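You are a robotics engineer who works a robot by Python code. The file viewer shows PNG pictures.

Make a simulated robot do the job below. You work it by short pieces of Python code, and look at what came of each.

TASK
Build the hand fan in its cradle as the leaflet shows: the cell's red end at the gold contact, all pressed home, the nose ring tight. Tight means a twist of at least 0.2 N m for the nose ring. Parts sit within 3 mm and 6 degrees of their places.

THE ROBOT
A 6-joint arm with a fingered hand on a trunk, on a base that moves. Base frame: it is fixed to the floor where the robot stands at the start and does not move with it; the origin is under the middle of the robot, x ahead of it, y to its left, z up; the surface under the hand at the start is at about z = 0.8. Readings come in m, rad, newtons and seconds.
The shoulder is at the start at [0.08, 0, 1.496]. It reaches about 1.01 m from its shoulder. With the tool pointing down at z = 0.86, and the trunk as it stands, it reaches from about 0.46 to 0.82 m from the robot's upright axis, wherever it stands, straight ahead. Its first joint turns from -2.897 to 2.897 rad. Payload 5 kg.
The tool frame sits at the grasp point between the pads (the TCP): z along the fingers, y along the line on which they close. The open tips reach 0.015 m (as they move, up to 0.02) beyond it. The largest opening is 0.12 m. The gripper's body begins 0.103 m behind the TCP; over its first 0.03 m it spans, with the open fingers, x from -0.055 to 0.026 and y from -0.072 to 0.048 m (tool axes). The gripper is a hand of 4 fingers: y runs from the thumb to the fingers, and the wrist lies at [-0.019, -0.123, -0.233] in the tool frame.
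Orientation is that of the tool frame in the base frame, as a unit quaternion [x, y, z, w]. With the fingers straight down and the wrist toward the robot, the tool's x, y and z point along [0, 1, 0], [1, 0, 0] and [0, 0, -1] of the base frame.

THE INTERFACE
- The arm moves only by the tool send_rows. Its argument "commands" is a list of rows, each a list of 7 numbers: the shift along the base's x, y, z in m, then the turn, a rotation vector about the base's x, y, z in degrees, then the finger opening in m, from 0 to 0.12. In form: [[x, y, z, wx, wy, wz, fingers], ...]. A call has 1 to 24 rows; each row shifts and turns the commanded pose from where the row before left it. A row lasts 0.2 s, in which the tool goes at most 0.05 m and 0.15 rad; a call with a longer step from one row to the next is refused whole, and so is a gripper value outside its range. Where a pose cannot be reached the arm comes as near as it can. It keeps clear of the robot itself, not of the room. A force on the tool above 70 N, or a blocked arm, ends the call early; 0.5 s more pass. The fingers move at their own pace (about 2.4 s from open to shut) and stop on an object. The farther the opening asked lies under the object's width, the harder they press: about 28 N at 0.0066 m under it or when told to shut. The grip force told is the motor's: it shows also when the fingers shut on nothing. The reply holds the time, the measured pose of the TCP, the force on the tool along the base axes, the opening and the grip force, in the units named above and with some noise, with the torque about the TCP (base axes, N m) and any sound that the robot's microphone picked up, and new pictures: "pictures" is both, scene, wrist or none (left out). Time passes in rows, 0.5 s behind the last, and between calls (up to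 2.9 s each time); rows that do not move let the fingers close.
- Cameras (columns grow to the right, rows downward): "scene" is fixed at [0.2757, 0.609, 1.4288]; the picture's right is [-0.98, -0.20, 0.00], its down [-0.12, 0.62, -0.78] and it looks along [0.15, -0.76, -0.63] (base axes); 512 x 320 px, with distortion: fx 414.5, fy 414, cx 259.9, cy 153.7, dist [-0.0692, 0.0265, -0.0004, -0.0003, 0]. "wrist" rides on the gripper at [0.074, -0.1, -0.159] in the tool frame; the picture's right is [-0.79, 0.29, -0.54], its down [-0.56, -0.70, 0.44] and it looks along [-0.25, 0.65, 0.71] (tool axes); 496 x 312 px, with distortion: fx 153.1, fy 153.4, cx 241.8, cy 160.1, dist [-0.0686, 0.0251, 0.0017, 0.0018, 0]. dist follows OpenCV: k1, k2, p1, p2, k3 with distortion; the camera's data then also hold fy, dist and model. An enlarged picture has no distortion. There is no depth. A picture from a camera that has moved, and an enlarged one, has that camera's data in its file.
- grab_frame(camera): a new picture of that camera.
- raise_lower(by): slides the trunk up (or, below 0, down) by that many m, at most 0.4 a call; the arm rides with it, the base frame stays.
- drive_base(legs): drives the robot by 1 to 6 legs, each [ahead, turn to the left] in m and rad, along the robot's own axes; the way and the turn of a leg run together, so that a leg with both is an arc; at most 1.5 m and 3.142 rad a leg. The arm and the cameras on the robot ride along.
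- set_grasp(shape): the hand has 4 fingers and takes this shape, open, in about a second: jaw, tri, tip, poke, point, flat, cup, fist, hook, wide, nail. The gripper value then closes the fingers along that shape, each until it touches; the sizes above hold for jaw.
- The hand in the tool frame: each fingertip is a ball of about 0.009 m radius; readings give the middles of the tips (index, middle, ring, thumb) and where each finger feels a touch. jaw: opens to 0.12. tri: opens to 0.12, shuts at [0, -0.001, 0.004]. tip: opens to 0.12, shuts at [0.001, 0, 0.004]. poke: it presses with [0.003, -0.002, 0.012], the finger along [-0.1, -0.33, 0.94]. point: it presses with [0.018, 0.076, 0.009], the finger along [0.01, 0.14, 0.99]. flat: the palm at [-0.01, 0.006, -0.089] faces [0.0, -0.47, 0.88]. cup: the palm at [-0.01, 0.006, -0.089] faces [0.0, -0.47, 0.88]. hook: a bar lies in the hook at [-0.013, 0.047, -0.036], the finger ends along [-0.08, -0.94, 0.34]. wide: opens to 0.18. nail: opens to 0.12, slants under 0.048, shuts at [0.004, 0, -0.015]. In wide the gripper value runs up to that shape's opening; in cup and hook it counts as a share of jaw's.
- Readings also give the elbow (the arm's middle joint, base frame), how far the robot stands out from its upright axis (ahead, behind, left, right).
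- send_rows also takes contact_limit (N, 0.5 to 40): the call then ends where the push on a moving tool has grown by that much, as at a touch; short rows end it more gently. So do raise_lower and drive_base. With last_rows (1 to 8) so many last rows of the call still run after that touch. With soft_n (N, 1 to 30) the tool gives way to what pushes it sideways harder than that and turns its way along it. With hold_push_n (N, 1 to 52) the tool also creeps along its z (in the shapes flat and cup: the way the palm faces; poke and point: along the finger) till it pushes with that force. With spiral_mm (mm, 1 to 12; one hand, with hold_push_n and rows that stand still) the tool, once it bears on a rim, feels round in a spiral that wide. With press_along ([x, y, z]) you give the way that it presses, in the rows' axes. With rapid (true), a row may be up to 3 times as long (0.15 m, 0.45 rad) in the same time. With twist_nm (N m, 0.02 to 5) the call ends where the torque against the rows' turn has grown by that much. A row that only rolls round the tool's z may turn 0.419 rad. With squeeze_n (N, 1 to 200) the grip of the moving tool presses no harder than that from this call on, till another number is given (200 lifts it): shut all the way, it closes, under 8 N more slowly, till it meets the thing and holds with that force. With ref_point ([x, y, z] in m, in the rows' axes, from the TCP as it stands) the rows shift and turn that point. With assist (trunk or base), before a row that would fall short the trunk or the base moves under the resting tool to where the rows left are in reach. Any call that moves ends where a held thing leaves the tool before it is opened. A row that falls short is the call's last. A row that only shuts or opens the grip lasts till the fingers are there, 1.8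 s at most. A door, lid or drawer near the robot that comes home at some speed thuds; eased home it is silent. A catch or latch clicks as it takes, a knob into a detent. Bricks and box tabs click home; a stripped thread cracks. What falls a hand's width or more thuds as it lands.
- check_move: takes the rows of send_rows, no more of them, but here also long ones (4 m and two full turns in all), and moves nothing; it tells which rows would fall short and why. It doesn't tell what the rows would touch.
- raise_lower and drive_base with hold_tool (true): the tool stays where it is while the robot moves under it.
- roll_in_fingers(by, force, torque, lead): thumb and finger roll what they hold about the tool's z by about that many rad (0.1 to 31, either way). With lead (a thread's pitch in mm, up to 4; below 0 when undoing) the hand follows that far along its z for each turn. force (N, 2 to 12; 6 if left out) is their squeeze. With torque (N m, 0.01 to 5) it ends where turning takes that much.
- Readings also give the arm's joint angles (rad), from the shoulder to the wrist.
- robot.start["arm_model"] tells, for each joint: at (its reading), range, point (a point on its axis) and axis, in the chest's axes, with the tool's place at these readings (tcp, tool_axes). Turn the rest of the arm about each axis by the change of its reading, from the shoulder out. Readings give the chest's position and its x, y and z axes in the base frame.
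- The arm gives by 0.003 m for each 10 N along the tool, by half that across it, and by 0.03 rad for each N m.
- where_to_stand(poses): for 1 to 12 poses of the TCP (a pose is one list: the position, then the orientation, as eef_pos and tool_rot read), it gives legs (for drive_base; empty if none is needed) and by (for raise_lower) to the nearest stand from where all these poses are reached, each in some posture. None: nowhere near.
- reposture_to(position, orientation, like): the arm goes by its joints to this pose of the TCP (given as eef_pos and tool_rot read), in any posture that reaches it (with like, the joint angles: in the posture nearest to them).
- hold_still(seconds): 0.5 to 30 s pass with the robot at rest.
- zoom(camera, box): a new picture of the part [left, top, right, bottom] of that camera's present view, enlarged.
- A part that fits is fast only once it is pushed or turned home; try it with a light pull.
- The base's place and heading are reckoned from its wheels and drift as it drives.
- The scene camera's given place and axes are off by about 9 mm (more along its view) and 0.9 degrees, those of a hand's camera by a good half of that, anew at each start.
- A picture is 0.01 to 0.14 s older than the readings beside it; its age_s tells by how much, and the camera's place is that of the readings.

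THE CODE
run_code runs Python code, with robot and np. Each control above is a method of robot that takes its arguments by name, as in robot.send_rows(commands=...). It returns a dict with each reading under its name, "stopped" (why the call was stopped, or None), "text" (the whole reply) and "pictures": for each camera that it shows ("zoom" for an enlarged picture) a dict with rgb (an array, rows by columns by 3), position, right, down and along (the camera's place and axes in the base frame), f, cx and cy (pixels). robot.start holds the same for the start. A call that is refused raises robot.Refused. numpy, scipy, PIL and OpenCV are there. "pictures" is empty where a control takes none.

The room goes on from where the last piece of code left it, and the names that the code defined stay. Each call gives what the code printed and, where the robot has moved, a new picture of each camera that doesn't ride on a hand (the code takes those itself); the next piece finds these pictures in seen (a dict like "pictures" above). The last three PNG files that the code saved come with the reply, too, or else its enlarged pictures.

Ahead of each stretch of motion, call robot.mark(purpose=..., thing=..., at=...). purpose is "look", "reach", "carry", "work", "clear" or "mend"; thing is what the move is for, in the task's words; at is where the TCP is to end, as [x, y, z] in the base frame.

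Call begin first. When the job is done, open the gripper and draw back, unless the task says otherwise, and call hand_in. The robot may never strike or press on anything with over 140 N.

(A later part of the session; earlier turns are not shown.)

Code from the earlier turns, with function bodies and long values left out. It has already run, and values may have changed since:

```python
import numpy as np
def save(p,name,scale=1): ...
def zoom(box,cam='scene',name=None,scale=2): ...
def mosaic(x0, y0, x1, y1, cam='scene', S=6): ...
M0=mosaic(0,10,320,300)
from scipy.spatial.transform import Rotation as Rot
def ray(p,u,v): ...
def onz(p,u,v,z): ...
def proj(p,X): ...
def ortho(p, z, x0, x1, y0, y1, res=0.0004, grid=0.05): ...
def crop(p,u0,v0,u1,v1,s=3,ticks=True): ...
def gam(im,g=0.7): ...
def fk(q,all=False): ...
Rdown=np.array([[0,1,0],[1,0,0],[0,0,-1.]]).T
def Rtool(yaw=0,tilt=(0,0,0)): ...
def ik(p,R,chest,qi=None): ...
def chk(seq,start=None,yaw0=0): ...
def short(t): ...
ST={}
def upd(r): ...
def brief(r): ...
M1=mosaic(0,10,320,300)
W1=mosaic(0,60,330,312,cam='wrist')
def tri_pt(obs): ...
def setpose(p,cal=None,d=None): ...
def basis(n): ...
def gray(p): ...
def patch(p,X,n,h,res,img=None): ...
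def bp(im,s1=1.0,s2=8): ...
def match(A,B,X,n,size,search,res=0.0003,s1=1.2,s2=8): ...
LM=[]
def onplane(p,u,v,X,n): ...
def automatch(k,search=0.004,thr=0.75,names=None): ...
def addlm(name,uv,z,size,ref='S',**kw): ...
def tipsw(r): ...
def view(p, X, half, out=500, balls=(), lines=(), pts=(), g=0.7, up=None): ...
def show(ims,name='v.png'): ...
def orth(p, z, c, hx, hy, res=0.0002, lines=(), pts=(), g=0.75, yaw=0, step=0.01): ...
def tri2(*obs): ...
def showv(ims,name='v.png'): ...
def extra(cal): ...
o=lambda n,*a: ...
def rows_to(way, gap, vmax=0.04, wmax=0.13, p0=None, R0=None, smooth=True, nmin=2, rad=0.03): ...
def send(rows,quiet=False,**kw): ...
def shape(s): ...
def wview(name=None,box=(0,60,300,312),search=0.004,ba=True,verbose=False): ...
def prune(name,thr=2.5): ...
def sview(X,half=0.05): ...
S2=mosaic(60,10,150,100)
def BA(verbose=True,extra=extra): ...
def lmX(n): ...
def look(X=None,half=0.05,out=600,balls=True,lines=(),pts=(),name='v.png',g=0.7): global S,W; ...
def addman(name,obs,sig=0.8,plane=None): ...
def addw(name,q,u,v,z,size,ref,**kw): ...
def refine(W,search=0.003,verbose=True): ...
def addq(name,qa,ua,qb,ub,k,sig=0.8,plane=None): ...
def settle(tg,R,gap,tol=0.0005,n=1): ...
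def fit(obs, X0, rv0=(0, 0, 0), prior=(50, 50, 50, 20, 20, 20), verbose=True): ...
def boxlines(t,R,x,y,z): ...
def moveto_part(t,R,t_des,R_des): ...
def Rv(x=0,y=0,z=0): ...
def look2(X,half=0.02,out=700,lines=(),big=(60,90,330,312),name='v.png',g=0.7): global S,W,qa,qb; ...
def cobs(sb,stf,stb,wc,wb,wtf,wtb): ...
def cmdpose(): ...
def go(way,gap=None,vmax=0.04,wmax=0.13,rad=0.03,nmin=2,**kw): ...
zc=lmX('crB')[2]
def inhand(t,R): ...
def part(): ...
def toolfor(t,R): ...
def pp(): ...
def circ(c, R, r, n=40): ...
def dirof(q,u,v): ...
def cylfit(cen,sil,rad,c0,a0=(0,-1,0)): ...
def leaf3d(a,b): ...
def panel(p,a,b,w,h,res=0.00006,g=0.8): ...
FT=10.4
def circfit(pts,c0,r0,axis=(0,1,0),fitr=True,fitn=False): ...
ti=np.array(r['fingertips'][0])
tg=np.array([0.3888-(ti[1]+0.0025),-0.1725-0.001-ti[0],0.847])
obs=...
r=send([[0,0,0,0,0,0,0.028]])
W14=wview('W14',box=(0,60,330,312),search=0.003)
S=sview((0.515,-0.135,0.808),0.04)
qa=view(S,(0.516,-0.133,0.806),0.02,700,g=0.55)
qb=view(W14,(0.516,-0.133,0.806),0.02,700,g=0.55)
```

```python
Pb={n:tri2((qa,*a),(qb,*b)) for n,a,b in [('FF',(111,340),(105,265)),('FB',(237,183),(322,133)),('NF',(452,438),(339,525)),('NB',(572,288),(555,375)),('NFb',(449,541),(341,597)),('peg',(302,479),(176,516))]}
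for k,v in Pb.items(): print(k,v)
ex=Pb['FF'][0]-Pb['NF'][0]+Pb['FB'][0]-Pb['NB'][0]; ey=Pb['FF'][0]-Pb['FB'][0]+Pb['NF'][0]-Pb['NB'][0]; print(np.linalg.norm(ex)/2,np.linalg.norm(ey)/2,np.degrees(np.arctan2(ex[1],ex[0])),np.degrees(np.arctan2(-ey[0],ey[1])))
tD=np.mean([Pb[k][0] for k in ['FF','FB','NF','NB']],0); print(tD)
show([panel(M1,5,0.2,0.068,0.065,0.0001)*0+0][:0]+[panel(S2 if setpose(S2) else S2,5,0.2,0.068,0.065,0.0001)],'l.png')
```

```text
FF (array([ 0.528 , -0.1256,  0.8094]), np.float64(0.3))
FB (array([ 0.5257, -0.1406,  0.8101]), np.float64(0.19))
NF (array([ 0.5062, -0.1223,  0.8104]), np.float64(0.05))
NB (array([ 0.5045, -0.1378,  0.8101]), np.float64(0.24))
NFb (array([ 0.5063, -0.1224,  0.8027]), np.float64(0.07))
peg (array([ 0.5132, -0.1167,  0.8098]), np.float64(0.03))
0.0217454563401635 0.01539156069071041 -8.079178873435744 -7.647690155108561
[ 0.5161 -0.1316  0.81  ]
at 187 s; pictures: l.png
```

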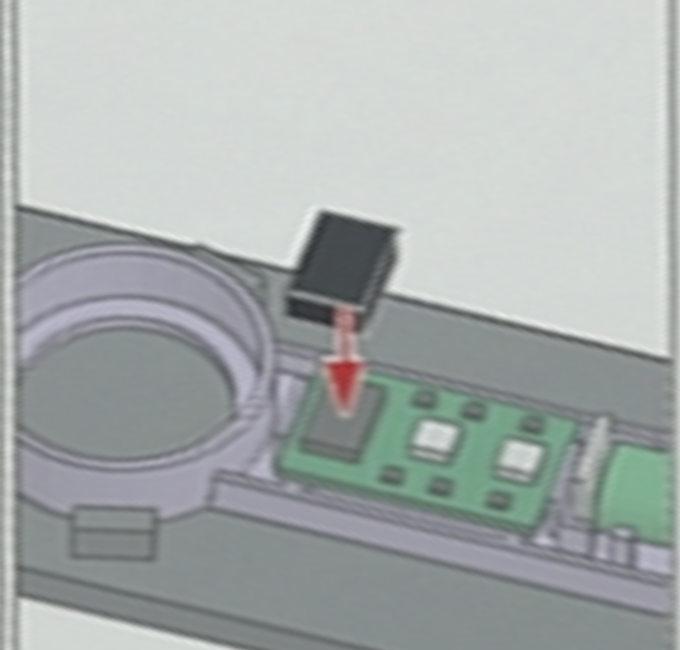

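```python
for l in LM:
    if l['name']=='d88': l['gone']=True
Rg=Rtool(-7.9); tg=tD-Rg@np.array([0.004,-0.0005,0]); tg[2]=0.8005
robot.mark(purpose='reach',thing='display',at=[float(x) for x in tg])
r=go([(tg+[0,0,0.02],Rg),tg],gap=0.032,vmax=0.012,rad=0.008); e=tg-ST['p']; print(e)
r=send([[float(e[0]*0.6),float(e[1]*0.6),0,0,0,0,0.032]]+[[0,0,0,0,0,0,0.032]]*5,hold_push_n=3); print(tg-ST['p'],r['fingertips'])
qs=look(tD,0.03,500,balls=False,g=0.6)
```

```text
t 188.7 p [0.5153, -0.1367, 0.8009] rv [ 0.    0.16 -7.95] F [0.5, 0.8, 0.1] T [0.01, 0.0, 0.02] gap 0.031 gf 0.1 STOP: None
   | joints allow a turn about the tool's z of: [1.92, -1.396]
[ 0.0007  0.0011 -0.0004]
t 190.3 p [0.5154, -0.1362, 0.7994] rv [ 0.    0.   -7.87] F [-0.4, -0.3, 2.5] T [0.04, -0.04, 0.0] gap 0.0324 gf 0.0 STOP: None
   | mean force: [0.06, -0.5, 2.19]
   | touch: [[0.008, 0.0194, -0.0061], -, -, -]
   | joints allow a turn about the tool's z of: [1.92, -1.396]
[0.0006 0.0006 0.0011] [[0.0039, 0.025, -0.0148], [-0.0119, -0.0034, -0.0562], [-0.0333, -0.0075, -0.0663], [0.003, -0.0263, -0.0158]]
at 190 s; pictures: scene, v.png
```

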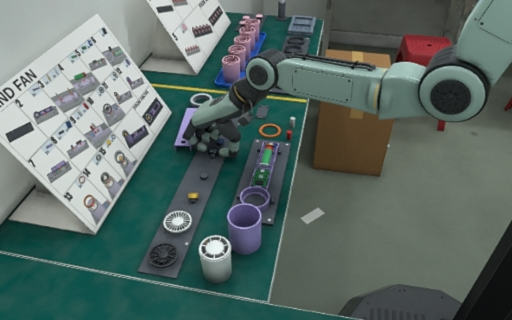

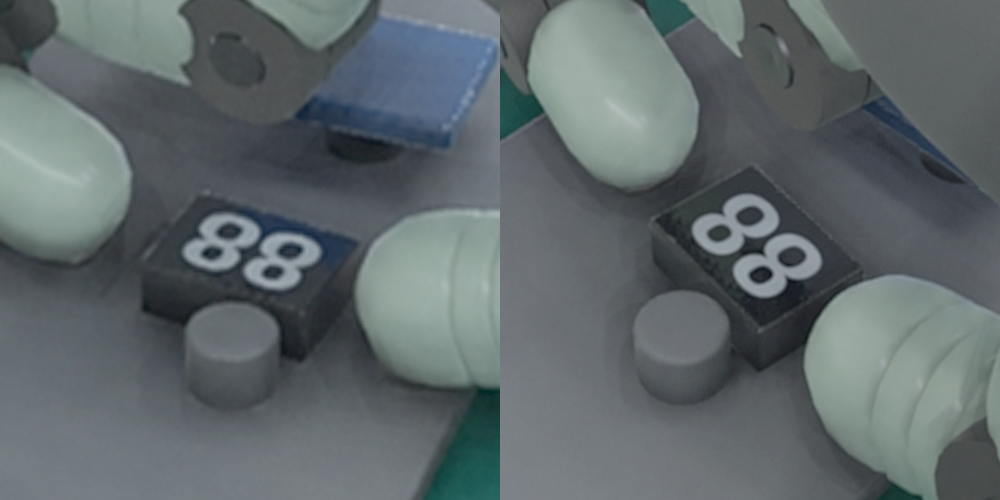

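```python
r=send([[0,0,0,0,0,0,0.032]]*2+[[0,0,0,0,0,0,0.0]]*5,hold_push_n=3.5,squeeze_n=5); print(r['fingertips'])
robot.mark(purpose='carry',thing='display',at=[0.388,-0.041,0.83])
r=send([[0,0,0.004,0,0,0,0],[0,0,0.006,0,0,0,0],[0,0,0.007,0,0,0,0]])
qs=look(ST['p']+[0,0.003,0.005],0.03,500,balls=False,g=0.6)
```

```text
t 193.1 p [0.5159, -0.1362, 0.7991] rv [-0.08  0.08 -7.87] F [-0.4, 0.0, 3.8] T [0.01, -0.06, -0.01] gap 0.0176 gf 5.1 STOP: None
   | mean force: [0.64, -0.14, 3.36]
   | touch: [[0.0049, 0.0105, -0.0101], -, -, [0.0036, -0.0136, -0.0144]]
   | joints allow a turn about the tool's z of: [1.92, -1.396]
[[0.0044, 0.016, -0.0159], [-0.0124, -0.0039, -0.0671], [-0.0322, -0.006, -0.0752], [0.0033, -0.0199, -0.0184]]
t 194.0 p [0.5146, -0.1349, 0.8118] rv [ 0.08  0.08 -7.87] F [-0.2, -0.4, -0.1] T [0.01, 0.02, 0.0] gap 0.0169 gf 5.3 STOP: None
   | touch: [[0.0037, 0.0079, -0.0126], -, -, [0.0035, -0.0126, -0.014]]
   | joints allow a turn about the tool's z of: [2.094, -1.571]
at 194 s; pictures: scene, v.png
```

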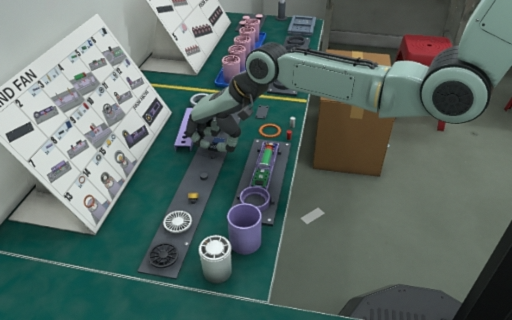

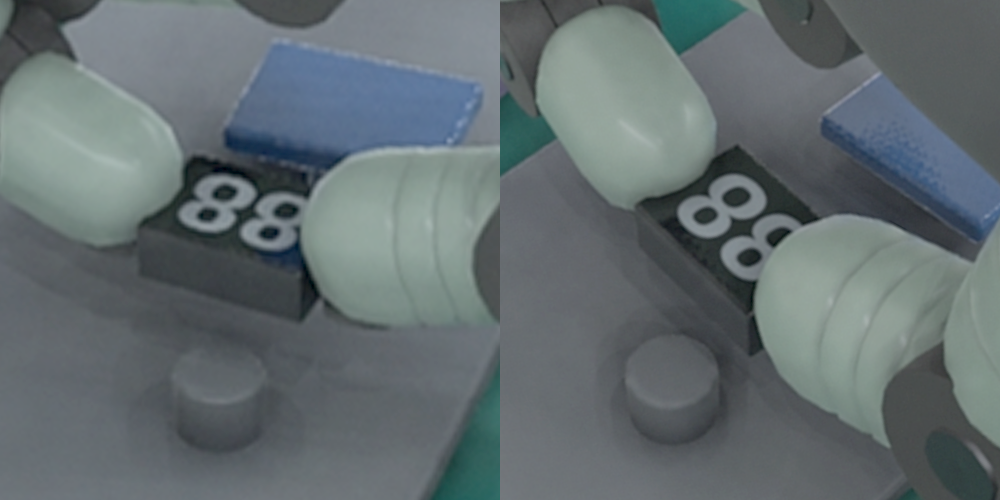

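```python
r=go([ST['p']+[0,0,0.03],((0.40,-0.045,0.845),Rtool(0)),(0.390,-0.041,0.827)],gap=0,vmax=0.03,rad=0.015)
print(r['fingertips'])
W15=wview('W15',box=(0,60,330,312),search=0.003)
S=sview((0.388,-0.04,0.828),0.04)
qa=view(S,(0.388,-0.037,0.828),0.024,700,g=0.55); qb=view(W15,(0.388,-0.037,0.828),0.024,700,g=0.55); show([qa,qb])
```

```text
t 196.1 p [0.3909, -0.0412, 0.8271] rv [ 0.   -0.16 -0.32] F [0.2, 0.4, -0.1] T [0.0, -0.01, -0.03] gap 0.017 gf 5.2 STOP: None
   | touch: [[0.0041, 0.0086, -0.0125], -, -, [0.0027, -0.0129, -0.0138]]
   | joints allow a turn about the tool's z of: [2.269, -2.269]
[[0.0044, 0.016, -0.0159], [-0.0124, -0.0039, -0.0671], [-0.0322, -0.006, -0.0752], [0.0033, -0.0199, -0.0184]]
W15 matches 34 d [-0.05 -0.4   0.79 -2.01 -0.25 -0.15] he [ 5.59 -0.36  5.72  8.77  3.98 -0.85  1.78]
at 196 s; pictures: scene, v.png
```

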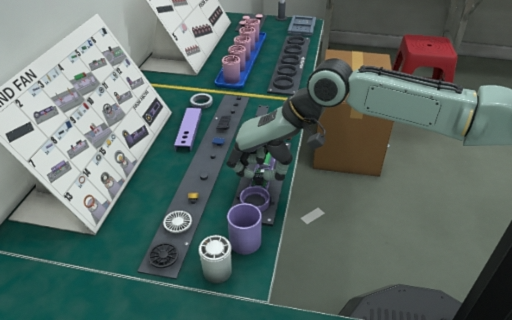

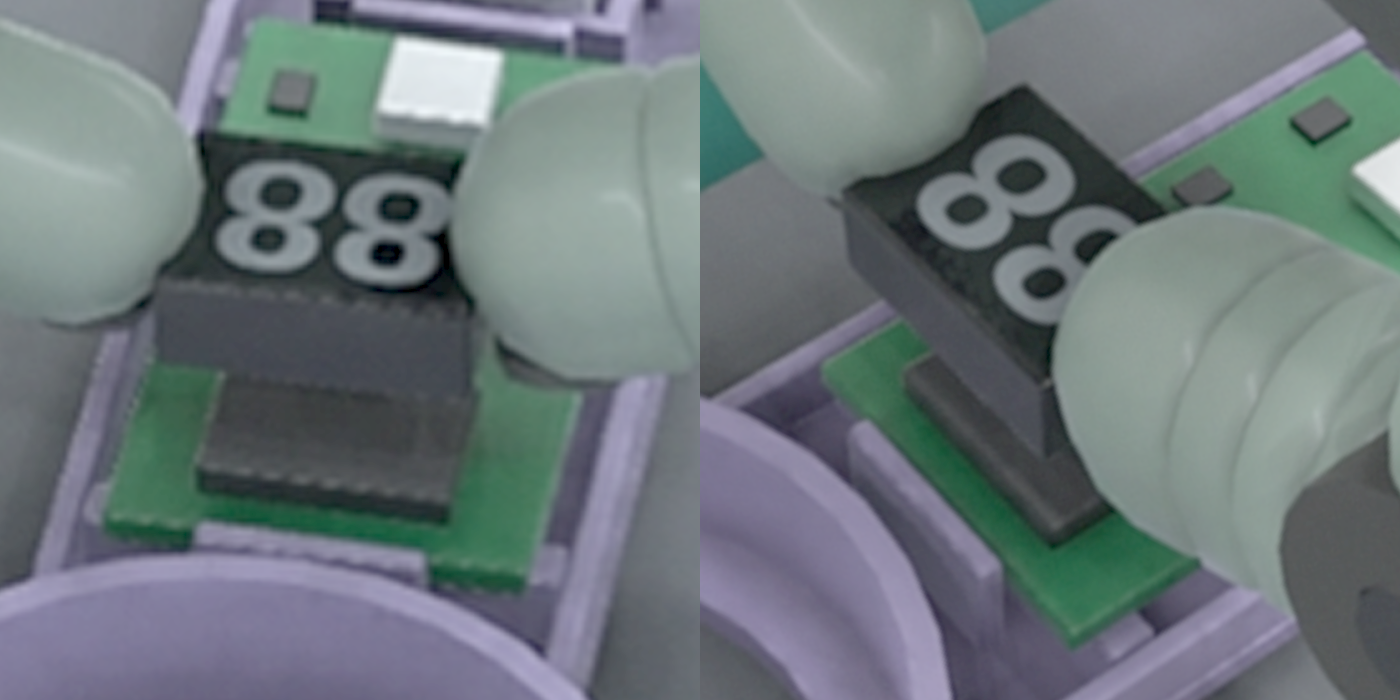

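```python
obs=[(qa,158,280,(11,8,8)),(qa,472,312,(-11,8,8)),(qa,156,360,(11,8,0)),(qa,472,397,(-11,8,0)),(qa,203,133,(11,-8,8)),(qb,143,198,(11,8,8)),(qb,324,84,(11,-8,8)),(qb,341,387,(-11,8,8)),(qb,343,458,(-11,8,0)),(qb,148,262,(11,8,0))]
tD,RD=fit(obs,(0.388,-0.037,0.831)); inhand(tD,RD)
a=tri2((qa,198,462),(qb,204,368)); b=tri2((qa,449,490),(qb,352,522)); print(a,b)
sock=(a[0]+b[0])/2+[0,-0.0059,0]; print(sock)
des=sock+[0,0,0.0045]; p,R=toolfor(des,Rv(0,0,-0.2)); print(p,np.degrees(Rot.from_matrix(R@Rdown.T).as_rotvec()))
robot.mark(purpose='carry',thing='display',at=[float(p[0]),float(p[1]),float(p[2]-0.004)])
r=go([(p,R)],gap=0,nmin=3); t=pp(); e=des-t
r=send([[float(e[0]*0.7),float(e[1]*0.7),-0.0005,0,0,0,0]]+[[0,0,-0.001,0,0,0,0]]*7,contact_limit=2); pp()
look2((0.388,-0.037,0.825),0.024,600,g=0.55)
```

```text
fit [ 0.3886 -0.0364  0.8324] rv [0.94 2.12 0.19] sd [0.1  0.12 0.15 0.57 0.41 0.3 ] res mm [-0.33 -0.04  0.08  0.04  0.15  0.54  0.29  0.28 -0.18 -0.41 -0.23 -0.82  0.38 -0.16  0.13 -0.23  0.1   0.4  -0.16  0.41]
(array([ 0.3975, -0.0312,  0.8211]), np.float64(0.01)) (array([ 0.3799, -0.0309,  0.822 ]), np.float64(0.0))
[ 0.3887 -0.0369  0.8215]
[ 0.3911 -0.0418  0.8209] [-0.9352 -2.2872 -0.7172]
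t 197.0 p [0.3908, -0.0432, 0.8208] rv [-1.05 -1.87 -0.73] F [-0.5, -0.1, 0.1] T [0.0, -0.01, 0.0] gap 0.017 gf 5.2 STOP: None
   | touch: [[0.0035, 0.0084, -0.013], -, -, [0.003, -0.013, -0.0136]]
   | joints allow a turn about the tool's z of: [2.443, -2.443]
part [ 0.3884 -0.0383  0.826 ] [-0.12  0.42 -0.22]
t 199.1 p [0.391, -0.0428, 0.8178] rv [-1.05 -1.87 -0.73] F [-0.2, 0.6, 0.3] T [0.02, 0.0, 0.0] gap 0.017 gf 5.5 STOP: stopped in row 8: the force on the tool changed by as much as was asked; the commanded pose now lies on the row's line, as far along as the tool got
   | touch: [[0.0039, 0.0092, -0.0133], -, -, [0.0032, -0.0125, -0.0139]]
   | joints allow a turn about the tool's z of: [2.443, -2.618]
   | heard: snap
   | stopped in row 8: the force on the tool changed by as much as was asked; the commanded pose now lies on the row's line, as far along as the tool got
part [ 0.3886 -0.0379  0.823 ] [-0.12  0.42 -0.22]
refine 14 d [ 0.04  1.79 -0.87  1.13 -0.17 -1.18] err med 0.45 max 1.34 ['crB', 'crC', 'mat19', 'c_s1', 'c_s2', 'c_s3', 'c_k1', 'c_k2', 'c_k3']
at 199 s; pictures: scene, v.png
```

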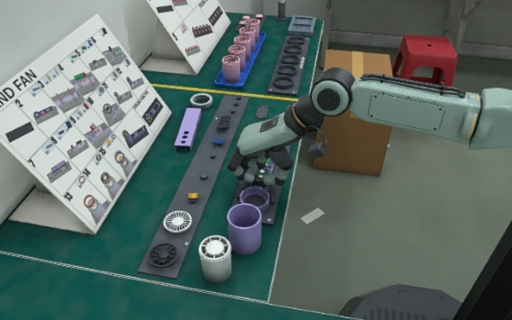

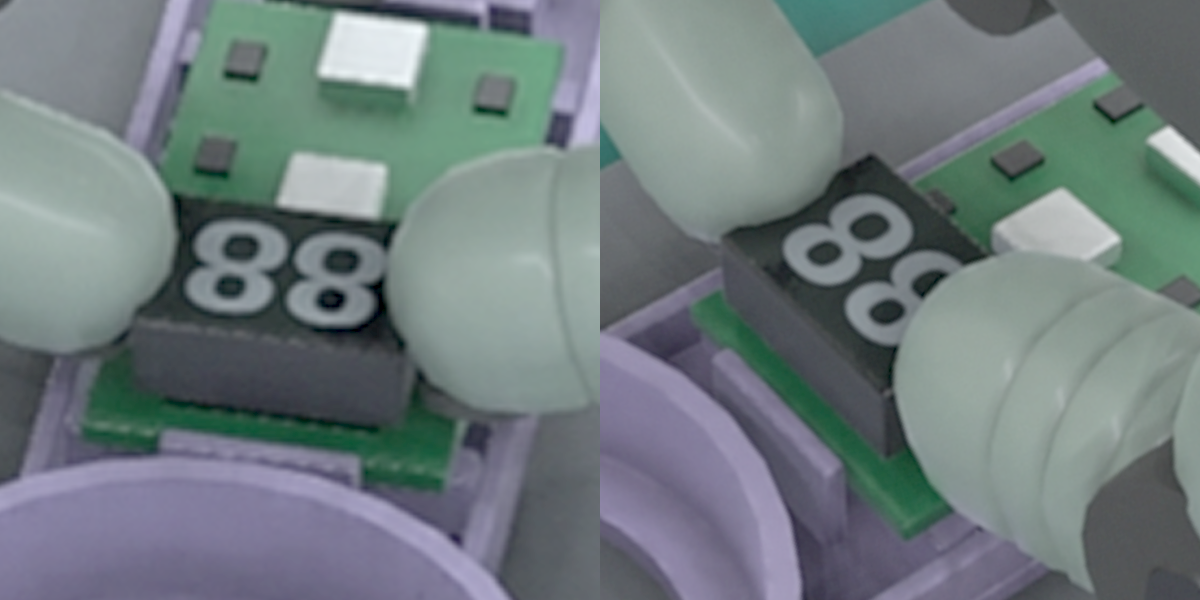

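```python
robot.mark(purpose='work',thing='display',at=[0.391,-0.0428,0.8175])
r=send([[0,0,0,0,0,0,0]]*4,hold_push_n=4)
q0=view(sview((0.388,-0.03,0.822),0.04),(0.388,-0.03,0.822),0.035,550,g=0.6)
r=send([[0,0,0.0012,0,0,0,0]]*4+[[0,0,0,0,0,0,0]]*2)
q1=view(sview((0.388,-0.03,0.822),0.04),(0.388,-0.03,0.822),0.035,550,g=0.6); show([q0,q1])
```

```text
t 200.0 p [0.3911, -0.0419, 0.8179] rv [-0.97 -1.94 -0.81] F [-1.4, 0.4, 5.1] T [0.04, 0.01, -0.01] gap 0.0172 gf 5.7 STOP: None
   | mean force: [-1.25, 0.82, 2.39]
   | touch: [[0.0038, 0.0094, -0.0129], -, -, [0.002, -0.0132, -0.014]]
   | joints allow a turn about the tool's z of: [2.443, -2.618]
t 201.3 p [0.3906, -0.0418, 0.8184] rv [-0.97 -1.94 -0.81] F [-0.3, -0.5, -0.2] T [0.03, 0.0, 0.0] gap 0.0167 gf 4.9 STOP: None
   | mean force: [-1.04, 0.04, -0.22]
   | touch: [[0.0056, 0.0088, -0.0116], -, -, [0.0021, -0.0129, -0.0127]]
   | joints allow a turn about the tool's z of: [2.443, -2.618]
at 202 s; pictures: scene, v.png
```

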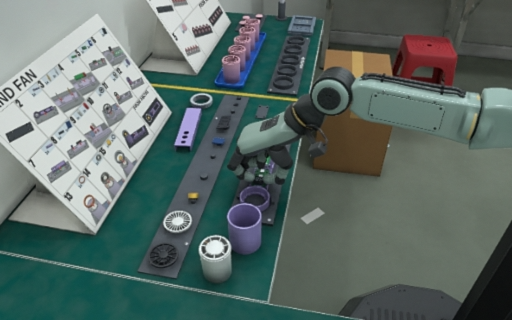

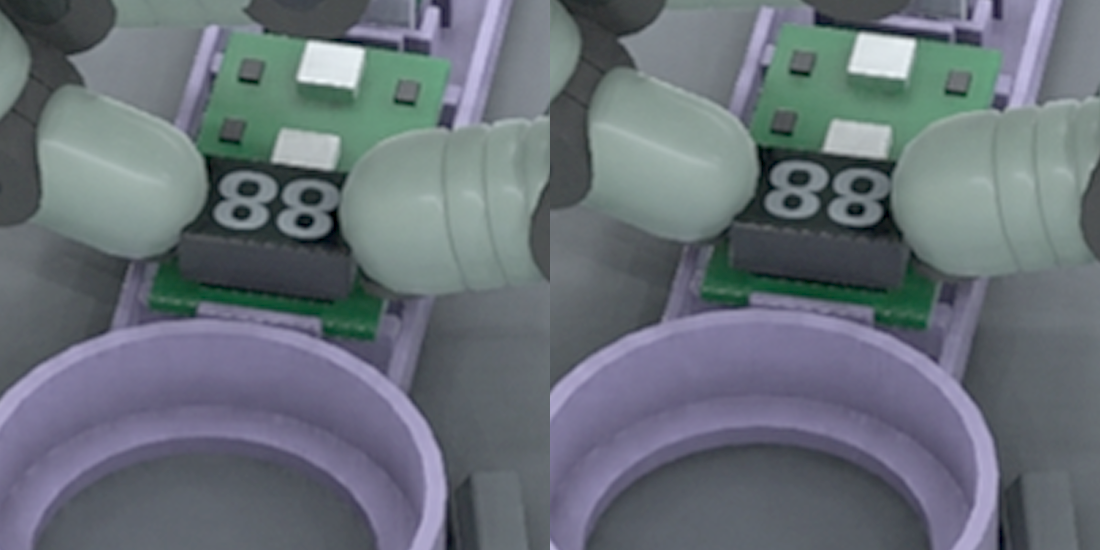

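```python
robot.mark(purpose='clear',thing='display',at=[0.391,-0.042,0.86])
r=send([[0,0,-0.0012,0,0,0,0],[0,0,-0.0012,0,0,0,0],[0,0,0,0,0,0,0.032],[0,0,0,0,0,0,0.032],[0,0,0,0,0,0,0.032]])
robot.mark(purpose='reach',thing='cover',at=[0.61,-0.215,0.865])
r=go([ST['p']+[0,0,0.05],((0.55,-0.18,0.885),Rtool(8))],gap=0.032,rad=0.03)
shape('tri')
r=go([((0.603,-0.215,0.865),Rtool(8))],gap=0.056,vmax=0.012)
W16=wview('W16',box=(0,60,400,312),search=0.003)
SC5=sview((0.388,-0.08,0.82),0.125)
S=sview((0.61,-0.215,0.81),0.09)
oa=orth(M0,0.818,(0.612,-0.215),0.035,0.1,0.00016,yaw=8); ob=orth(W16,0.818,(0.612,-0.215),0.035,0.1,0.00016,yaw=8); oc=orth(W1,0.818,(0.612,-0.215),0.035,0.1,0.00016,yaw=8); showv([oa,ob,oc])
```

```text
t 203.5 p [0.3915, -0.0426, 0.8178] rv [-0.97 -1.94 -0.65] F [0.6, -0.4, 0.5] T [-0.02, 0.04, 0.01] gap 0.0326 gf 0.0 STOP: None
   | mean force: [0.16, -0.1, 0.07]
   | joints allow a turn about the tool's z of: [2.443, -2.618]
t 205.8 p [0.5495, -0.1789, 0.8833] rv [ 0.24 -0.24  7.87] F [0.0, 0.3, 0.3] T [-0.02, 0.01, 0.03] gap 0.0323 gf 0.1 STOP: None
   | joints allow a turn about the tool's z of: [2.443, -1.222]
tri [[0.0096, 0.0675, 0.0038], [-0.0123, 0.0634, 0.0057], [-0.0334, -0.0083, -0.0661], [0.0009, -0.068, 0.0026]] 0.111 [0.5497, -0.1789, 0.8831]
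t 208.8 p [0.6034, -0.2149, 0.8647] rv [-0.24  0.24  8.35] F [-0.3, -0.1, 0.2] T [-0.02, -0.01, 0.01] gap 0.0548 gf 0.0 STOP: None
   | joints allow a turn about the tool's z of: [1.92, -0.524]
W16 matches 20 d [-0.19 -0.06  0.15  0.92  0.03  0.11] he [ 5.82 -0.39  5.72  8.84  4.1  -0.97  1.81]
at 209 s; pictures: scene, v.png
```

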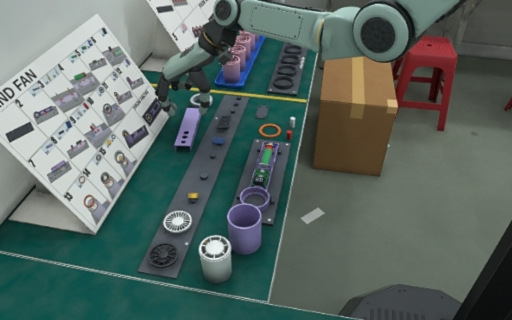

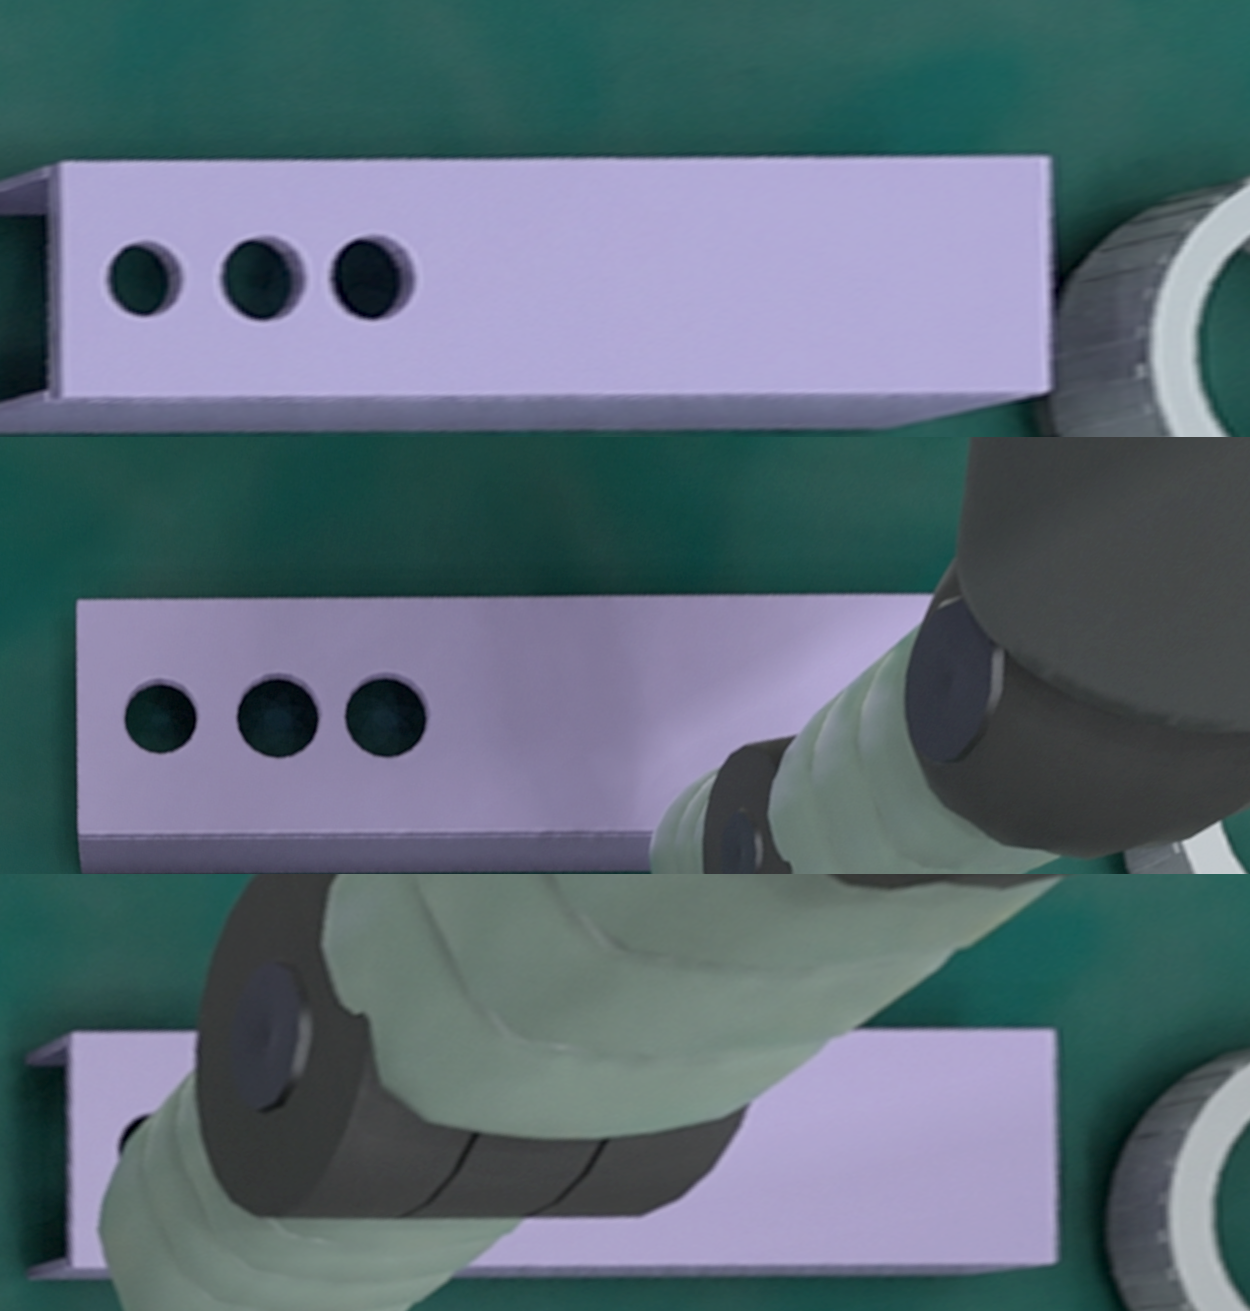

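```python
Pb={'A':tri2((oa,62,161),(ob,77,163),(oc,72,158)),'C':tri2((oa,62,397),(ob,79,394)),'B':tri2((oa,1051,156),(oc,1056,155)),'D':tri2((oa,1051,391),(oc,1057,389)),'h1':tri2((oa,145,280),(ob,161,279)),'h2':tri2((oa,263,278),(ob,278,278)),'h3':tri2((oa,374,278),(ob,386,277))}
for k,v in Pb.items(): print(k,v)
zc_=np.mean([Pb[k][0][2] for k in ['A','C','h1','h2','h3']])
A_,B_,C_,D_=[oa['w'](u,v,zc_) for u,v in [(62,161),(1051,156),(62,397),(1051,391)]]
ey=A_+C_-B_-D_; yawC=np.degrees(np.arctan2(-ey[0],ey[1])); tCv=(A_+B_+C_+D_)/4; print(tCv,yawC,np.linalg.norm(ey)/2,np.linalg.norm(A_-C_))
RCv=Rv(0,0,yawC)
for k in ['h1','h2','h3']: print(k,RCv.T@(Pb[k][0]-tCv)*1000)
Rg=Rtool(yawC); tg=tCv+RCv@np.array([-0.0005,-0.003,0]); tg[2]=0.8165
robot.mark(purpose='reach',thing='cover',at=[float(x) for x in tg])
r=go([(tg+[0,0,0.025],Rg),tg],gap=0.054,vmax=0.014,rad=0.008); e=tg-ST['p']; print(e)
qs=look(tCv,0.05,500,balls=False)
```

```text
A (array([ 0.6097, -0.1268,  0.8161]), np.float64(0.08))
C (array([ 0.5725, -0.1323,  0.816 ]), np.float64(0.29))
B (array([ 0.6321, -0.2829,  0.8168]), np.float64(0.04))
D (array([ 0.595 , -0.2885,  0.8165]), np.float64(0.01))
h1 (array([ 0.5928, -0.1428,  0.816 ]), np.float64(0.19))
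h2 (array([ 0.5957, -0.1615,  0.816 ]), np.float64(0.11))
h3 (array([ 0.598 , -0.1787,  0.8164]), np.float64(0.17))
[ 0.6024 -0.2079  0.8161] 8.31862845174679 0.15873806463570872 0.03787826489146639
h1 [-0.0103 65.8252 -0.079 ]
h2 [ 0.1307 46.9185 -0.0856]
h3 [-0.0515 29.5666  0.294 ]
t 210.4 p [0.6023, -0.2116, 0.817] rv [ 0.49 -0.16  8.35] F [-0.1, -0.2, 0.1] T [-0.01, -0.01, 0.0] gap 0.0536 gf 0.0 STOP: None
   | joints allow a turn about the tool's z of: [1.571, -0.349]
[ 0.      0.0007 -0.0005]
at 210 s; pictures: scene, v.png
```

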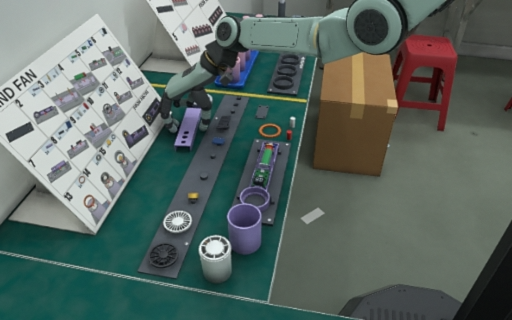

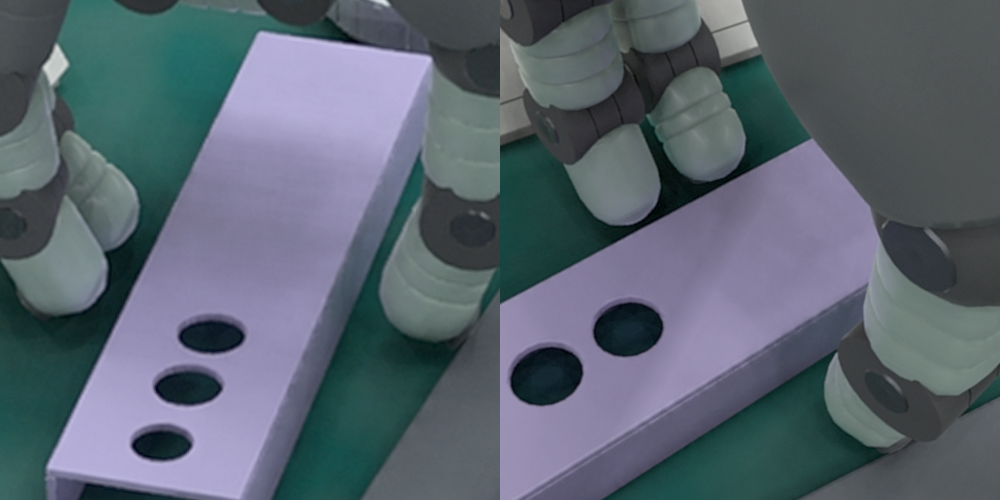

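```python
for l in LM:
    if l['name']=='cov0': l['gone']=True
g=0.025
r=send([[0,0,-0.0008,0,0,0,0.048],[0,0,0,0,0,0,0.043],[0,0,0,0,0,0,g],[0,0,0,0,0,0,g],[0,0,0,0,0,0,g]],squeeze_n=12)
print(r['fingertips'])
robot.mark(purpose='carry',thing='cover',at=[0.388,-0.105,0.85])
r=send([[0,0,0.003,0,0,0,g],[0,0,0.006,0,0,0,g],[0,0,0.008,0,0,0,g]])
if not r['stopped'] and 'touch' in r['text']:
    r=go([ST['p']+[0,0,0.03],((0.41,-0.11,0.868),Rtool(0)),(0.3883,-0.1055,0.853)],gap=g,vmax=0.03,rad=0.015)
    print(r['fingertips'])
    W17=wview('W17',box=(0,60,400,312),search=0.003)
    S=sview((0.388,-0.10,0.835),0.11); setpose(SC5)
    oa=orth(S,0.852,(0.388,-0.10),0.03,0.1,0.00016); ob=orth(W17,0.852,(0.388,-0.10),0.03,0.1,0.00016); oc=orth(S,zc+0.0087,(0.388,-0.10),0.03,0.1,0.00016); od=orth(SC5,zc+0.0087,(0.388,-0.10),0.03,0.1,0.00016); showv([oa,ob,od])
else: qs=look(ST['p'],0.05,500,balls=False)
```

```text
t 212.7 p [0.6021, -0.211, 0.8166] rv [ 0.49 -0.16  8.35] F [-0.4, 0.0, 0.0] T [-0.01, 0.0, 0.0] gap 0.0348 gf 11.4 STOP: None
   | mean force: [-0.32, 0.02, 0.17]
   | touch: [[0.0114, 0.02, 0.0039], [-0.0094, 0.0203, 0.0038], -, [-0.0011, -0.018, 0.0032]]
   | joints allow a turn about the tool's z of: [1.571, -0.349]
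[[0.0113, 0.0273, 0.0043], [-0.011, 0.0271, 0.0043], [-0.0334, -0.0074, -0.0758], [-0.0004, -0.0262, 0.0034]]
t 213.8 p [0.6037, -0.2098, 0.8334] rv [ 0.32 -0.16  8.28] F [-0.1, 1.0, 0.6] T [-0.04, 0.01, -0.01] gap 0.0347 gf 12.5 STOP: None
   | touch: [[0.0109, 0.0203, 0.0039], [-0.0106, 0.02, 0.0026], -, [-0.0001, -0.0176, 0.0024]]
   | joints allow a turn about the tool's z of: [1.745, -0.524]
t 216.6 p [0.3876, -0.1066, 0.8534] rv [-0.24  0.24  0.  ] F [0.4, 1.1, -0.2] T [0.03, 0.02, 0.03] gap 0.0335 gf 12.0 STOP: None
   | touch: [[0.0118, 0.0202, 0.006], [-0.0117, 0.0195, 0.0048], -, [0.0009, -0.019, 0.003]]
   | joints allow a turn about the tool's z of: [2.269, -1.92]
[[0.0118, 0.0264, 0.0052], [-0.011, 0.0271, 0.0043], [-0.0326, -0.006, -0.0776], [0.0011, -0.0249, 0.0022]]
W17 matches 29 d [-0.81 -0.58  0.14 -0.61  0.7  -1.06] he [ 5.86 -0.42  5.72  8.84  4.07 -0.72  1.79]
at 217 s; pictures: scene, v.png
```

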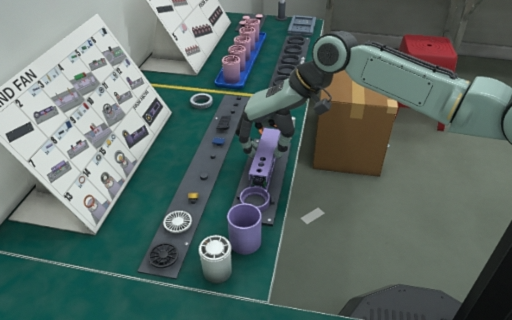

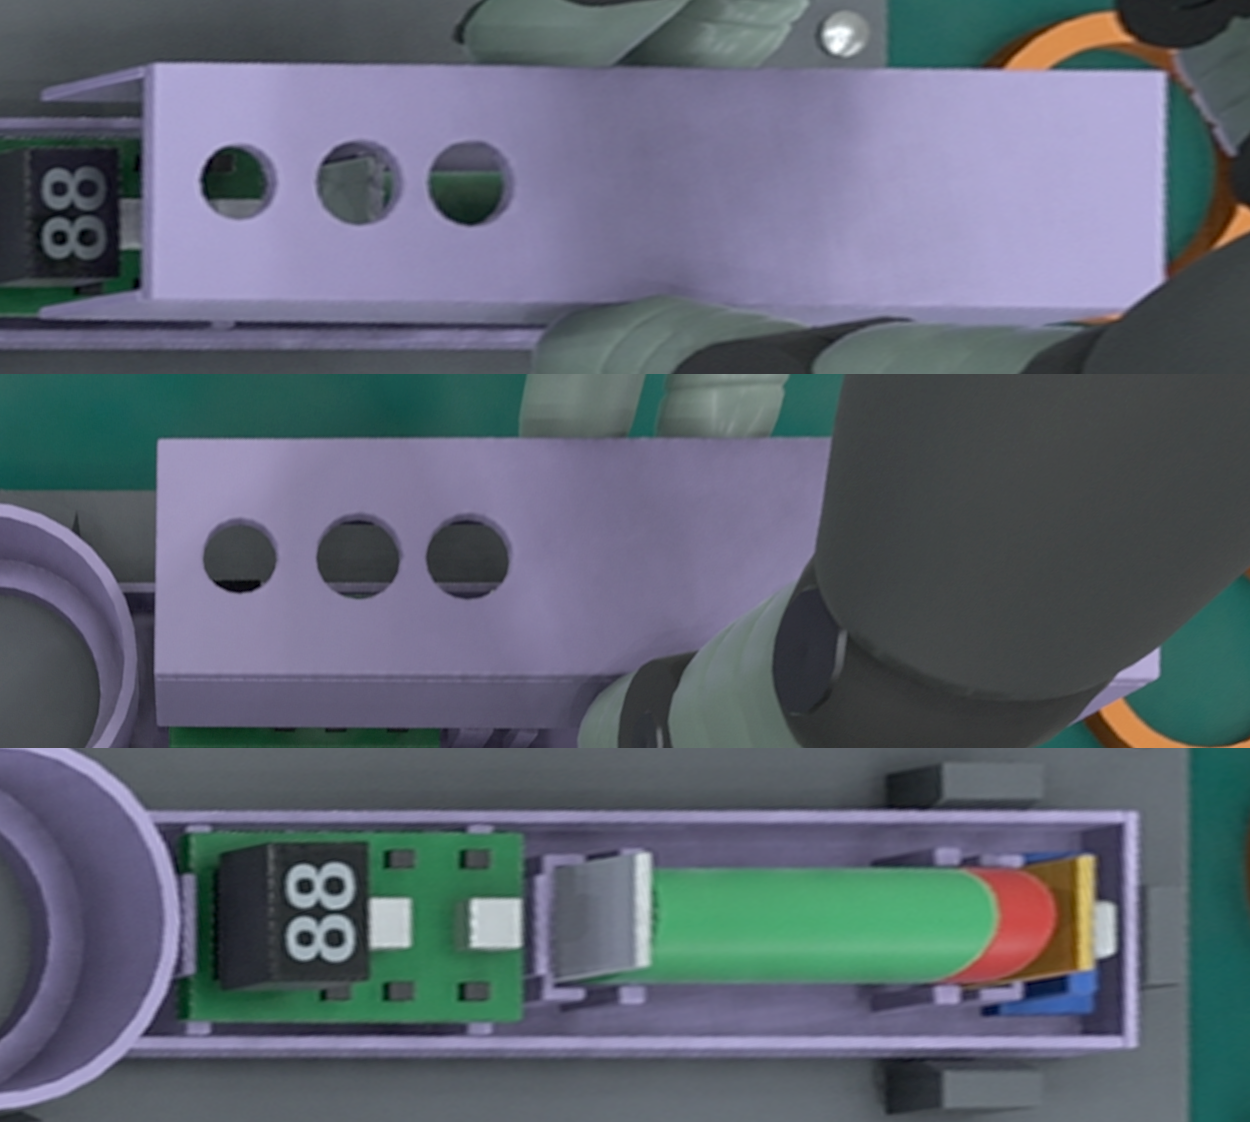

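```python
hl=79.35
obs=[(oa,154,63,(19,hl,0)),(ob,158,65,(19,hl,0)),(oa,152,298,(-19,hl,0)),(ob,156,300,(-19,hl,0)),(oa,1166,71,(19,-hl,0)),(ob,1160,305,(-19,-hl,0)),(oa,238,182,(0,65.8,0)),(ob,240,182,(0,65.8,0)),(oa,471,183,(0,29.6,0)),(ob,469,183,(0,29.6,0)),(ob,156,351,(-19,hl,-17.7)),(ob,800,63,(19,hl,0),(19,-hl,0))]
tV,RV=fit(obs,(0.388,-0.105,0.852)); inhand(tV,RV)
des=np.array([0.3890,-0.1822+0.0794,zc+0.0087+0.0177+0.006]); print(des)
p,R=toolfor(des,Rv(0,0,-0.1)); print(p,np.degrees(Rot.from_matrix(R@Rdown.T).as_rotvec()))
robot.mark(purpose='carry',thing='cover',at=[float(p[0]),float(p[1]),float(p[2]-0.006)])
r=go([(p+[0,0,0.008],R),p],gap=g,nmin=5,rad=0.003); t=pp()
S=sview((0.388,-0.10,0.835),0.11); W=wview(box=(30,60,400,312)); refine(W)
oa=orth(S,0.838,(0.388,-0.10),0.032,0.1,0.00016); ob=orth(W,0.838,(0.388,-0.10),0.04,0.1,0.00016); showv([oa,ob])
```

```text
fit [ 0.3881 -0.1043  0.8528] rv [-0.91  0.17 -0.76] sd [0.06 0.07 0.1  0.06 0.25 0.05] res mm [-0.17 -0.07 -0.01 -0.19  0.15  0.02 -0.2  -0.03  0.02 -0.05 -0.06 -0.01 -0.09 -0.15  0.13 -0.03  0.02  0.15 -0.21  0.01  0.24  0.33  0.13]
[ 0.389  -0.1028  0.8383]
[ 0.3885 -0.1051  0.8388] [0.6626 0.0718 0.6609]
t 218.1 p [0.3871, -0.1063, 0.839] rv [0.97 0.16 0.49] F [0.2, 0.6, 0.4] T [-0.02, -0.01, 0.0] gap 0.0336 gf 11.9 STOP: None
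   | touch: [[0.0123, 0.0205, 0.0056], [-0.0103, 0.0201, 0.0039], -, [0.0019, -0.0186, 0.0031]]
   | joints allow a turn about the tool's z of: [2.269, -2.094]
part [ 0.3876 -0.104   0.8384] [ 0.31  0.09 -0.27]
refine 28 d [ 0.58  1.15 -0.64 -2.42 -0.88 -0.64] err med 0.22 max 2.14 ['stripD', 'crB', 'crC', 'mat7', 'c_s1', 'c_s2', 'c_s3', 'c_k1', 'c_k2', 'c_k3']
at 218 s; pictures: scene, v.png
```

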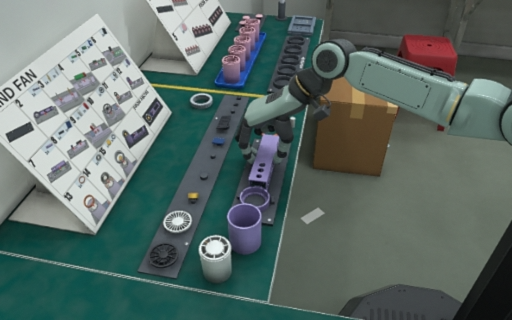

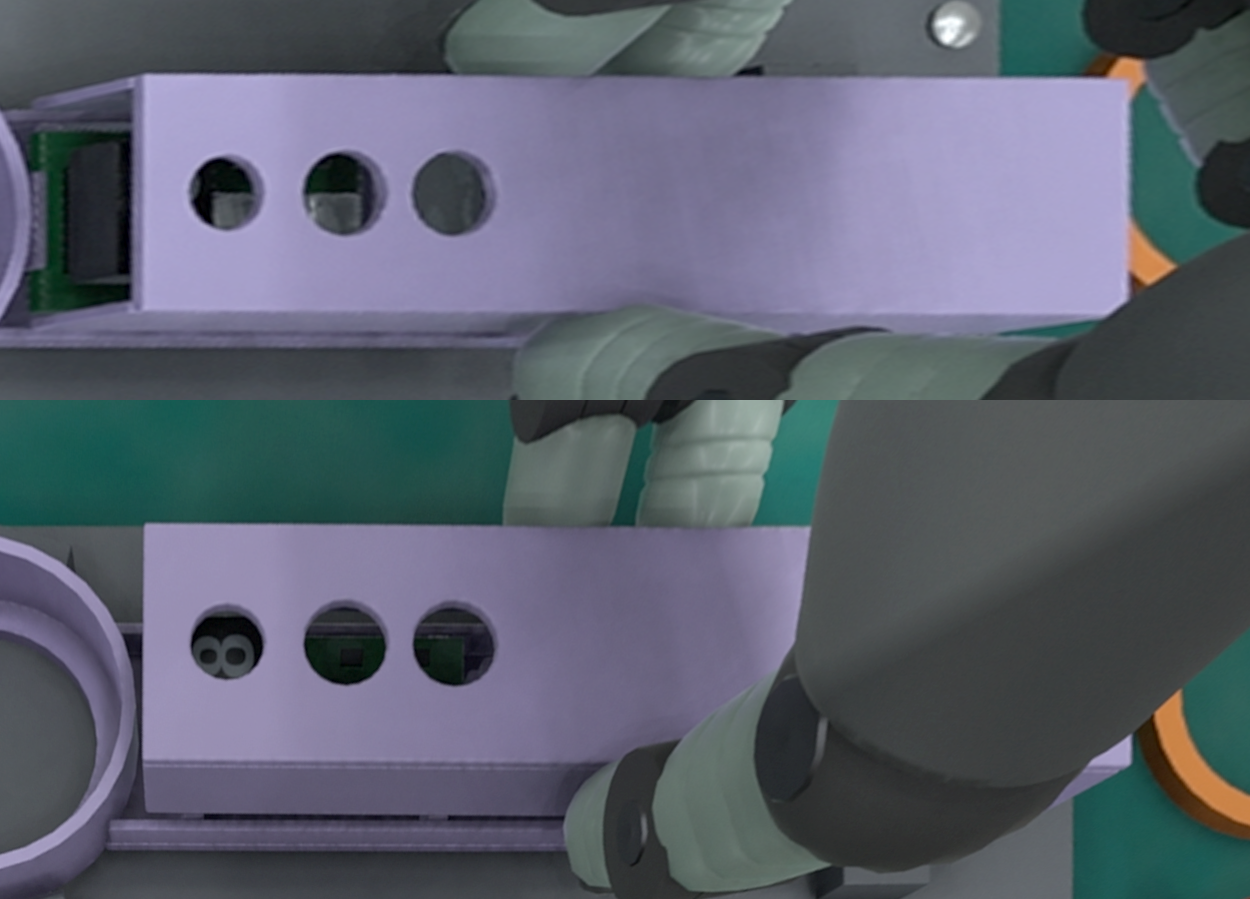

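```python
r=send([[0.0003,-0.0005,-0.001,0,0,0.2,g]]+[[0,0,-0.001,0,0,0,g]]*7,contact_limit=3)
S=sview((0.388,-0.10,0.835),0.11); W=wview(box=(30,60,400,312)); refine(W)
oa=orth(S,0.833,(0.388,-0.10),0.032,0.1,0.00016); ob=orth(W,0.833,(0.388,-0.10),0.04,0.1,0.00016); showv([oa,ob])
```

```text
t 219.9 p [0.3884, -0.1064, 0.8349] rv [0.89 0.08 0.49] F [0.5, 0.3, 1.8] T [0.03, 0.0, 0.02] gap 0.0336 gf 12.1 STOP: stopped in row 7: the force on the tool changed by as much as was asked; the commanded pose now lies on the row's line, as far along as the tool got
   | touch: [[0.011, 0.0202, 0.0058], [-0.0109, 0.0202, 0.0049], -, [0.001, -0.0179, 0.0028]]
   | joints allow a turn about the tool's z of: [2.443, -2.094]
   | stopped in row 7: the force on the tool changed by as much as was asked; the commanded pose now lies on the row's line, as far along as the tool got
refine 26 d [-0.56  0.61 -0.21 -1.41 -0.23 -0.81] err med 0.22 max 1.82 ['stripD', 'crB', 'crC', 'c_s1', 'c_s2', 'c_s3', 'c_k1', 'c_k2', 'c_k3']
at 220 s; pictures: scene, v.png
```

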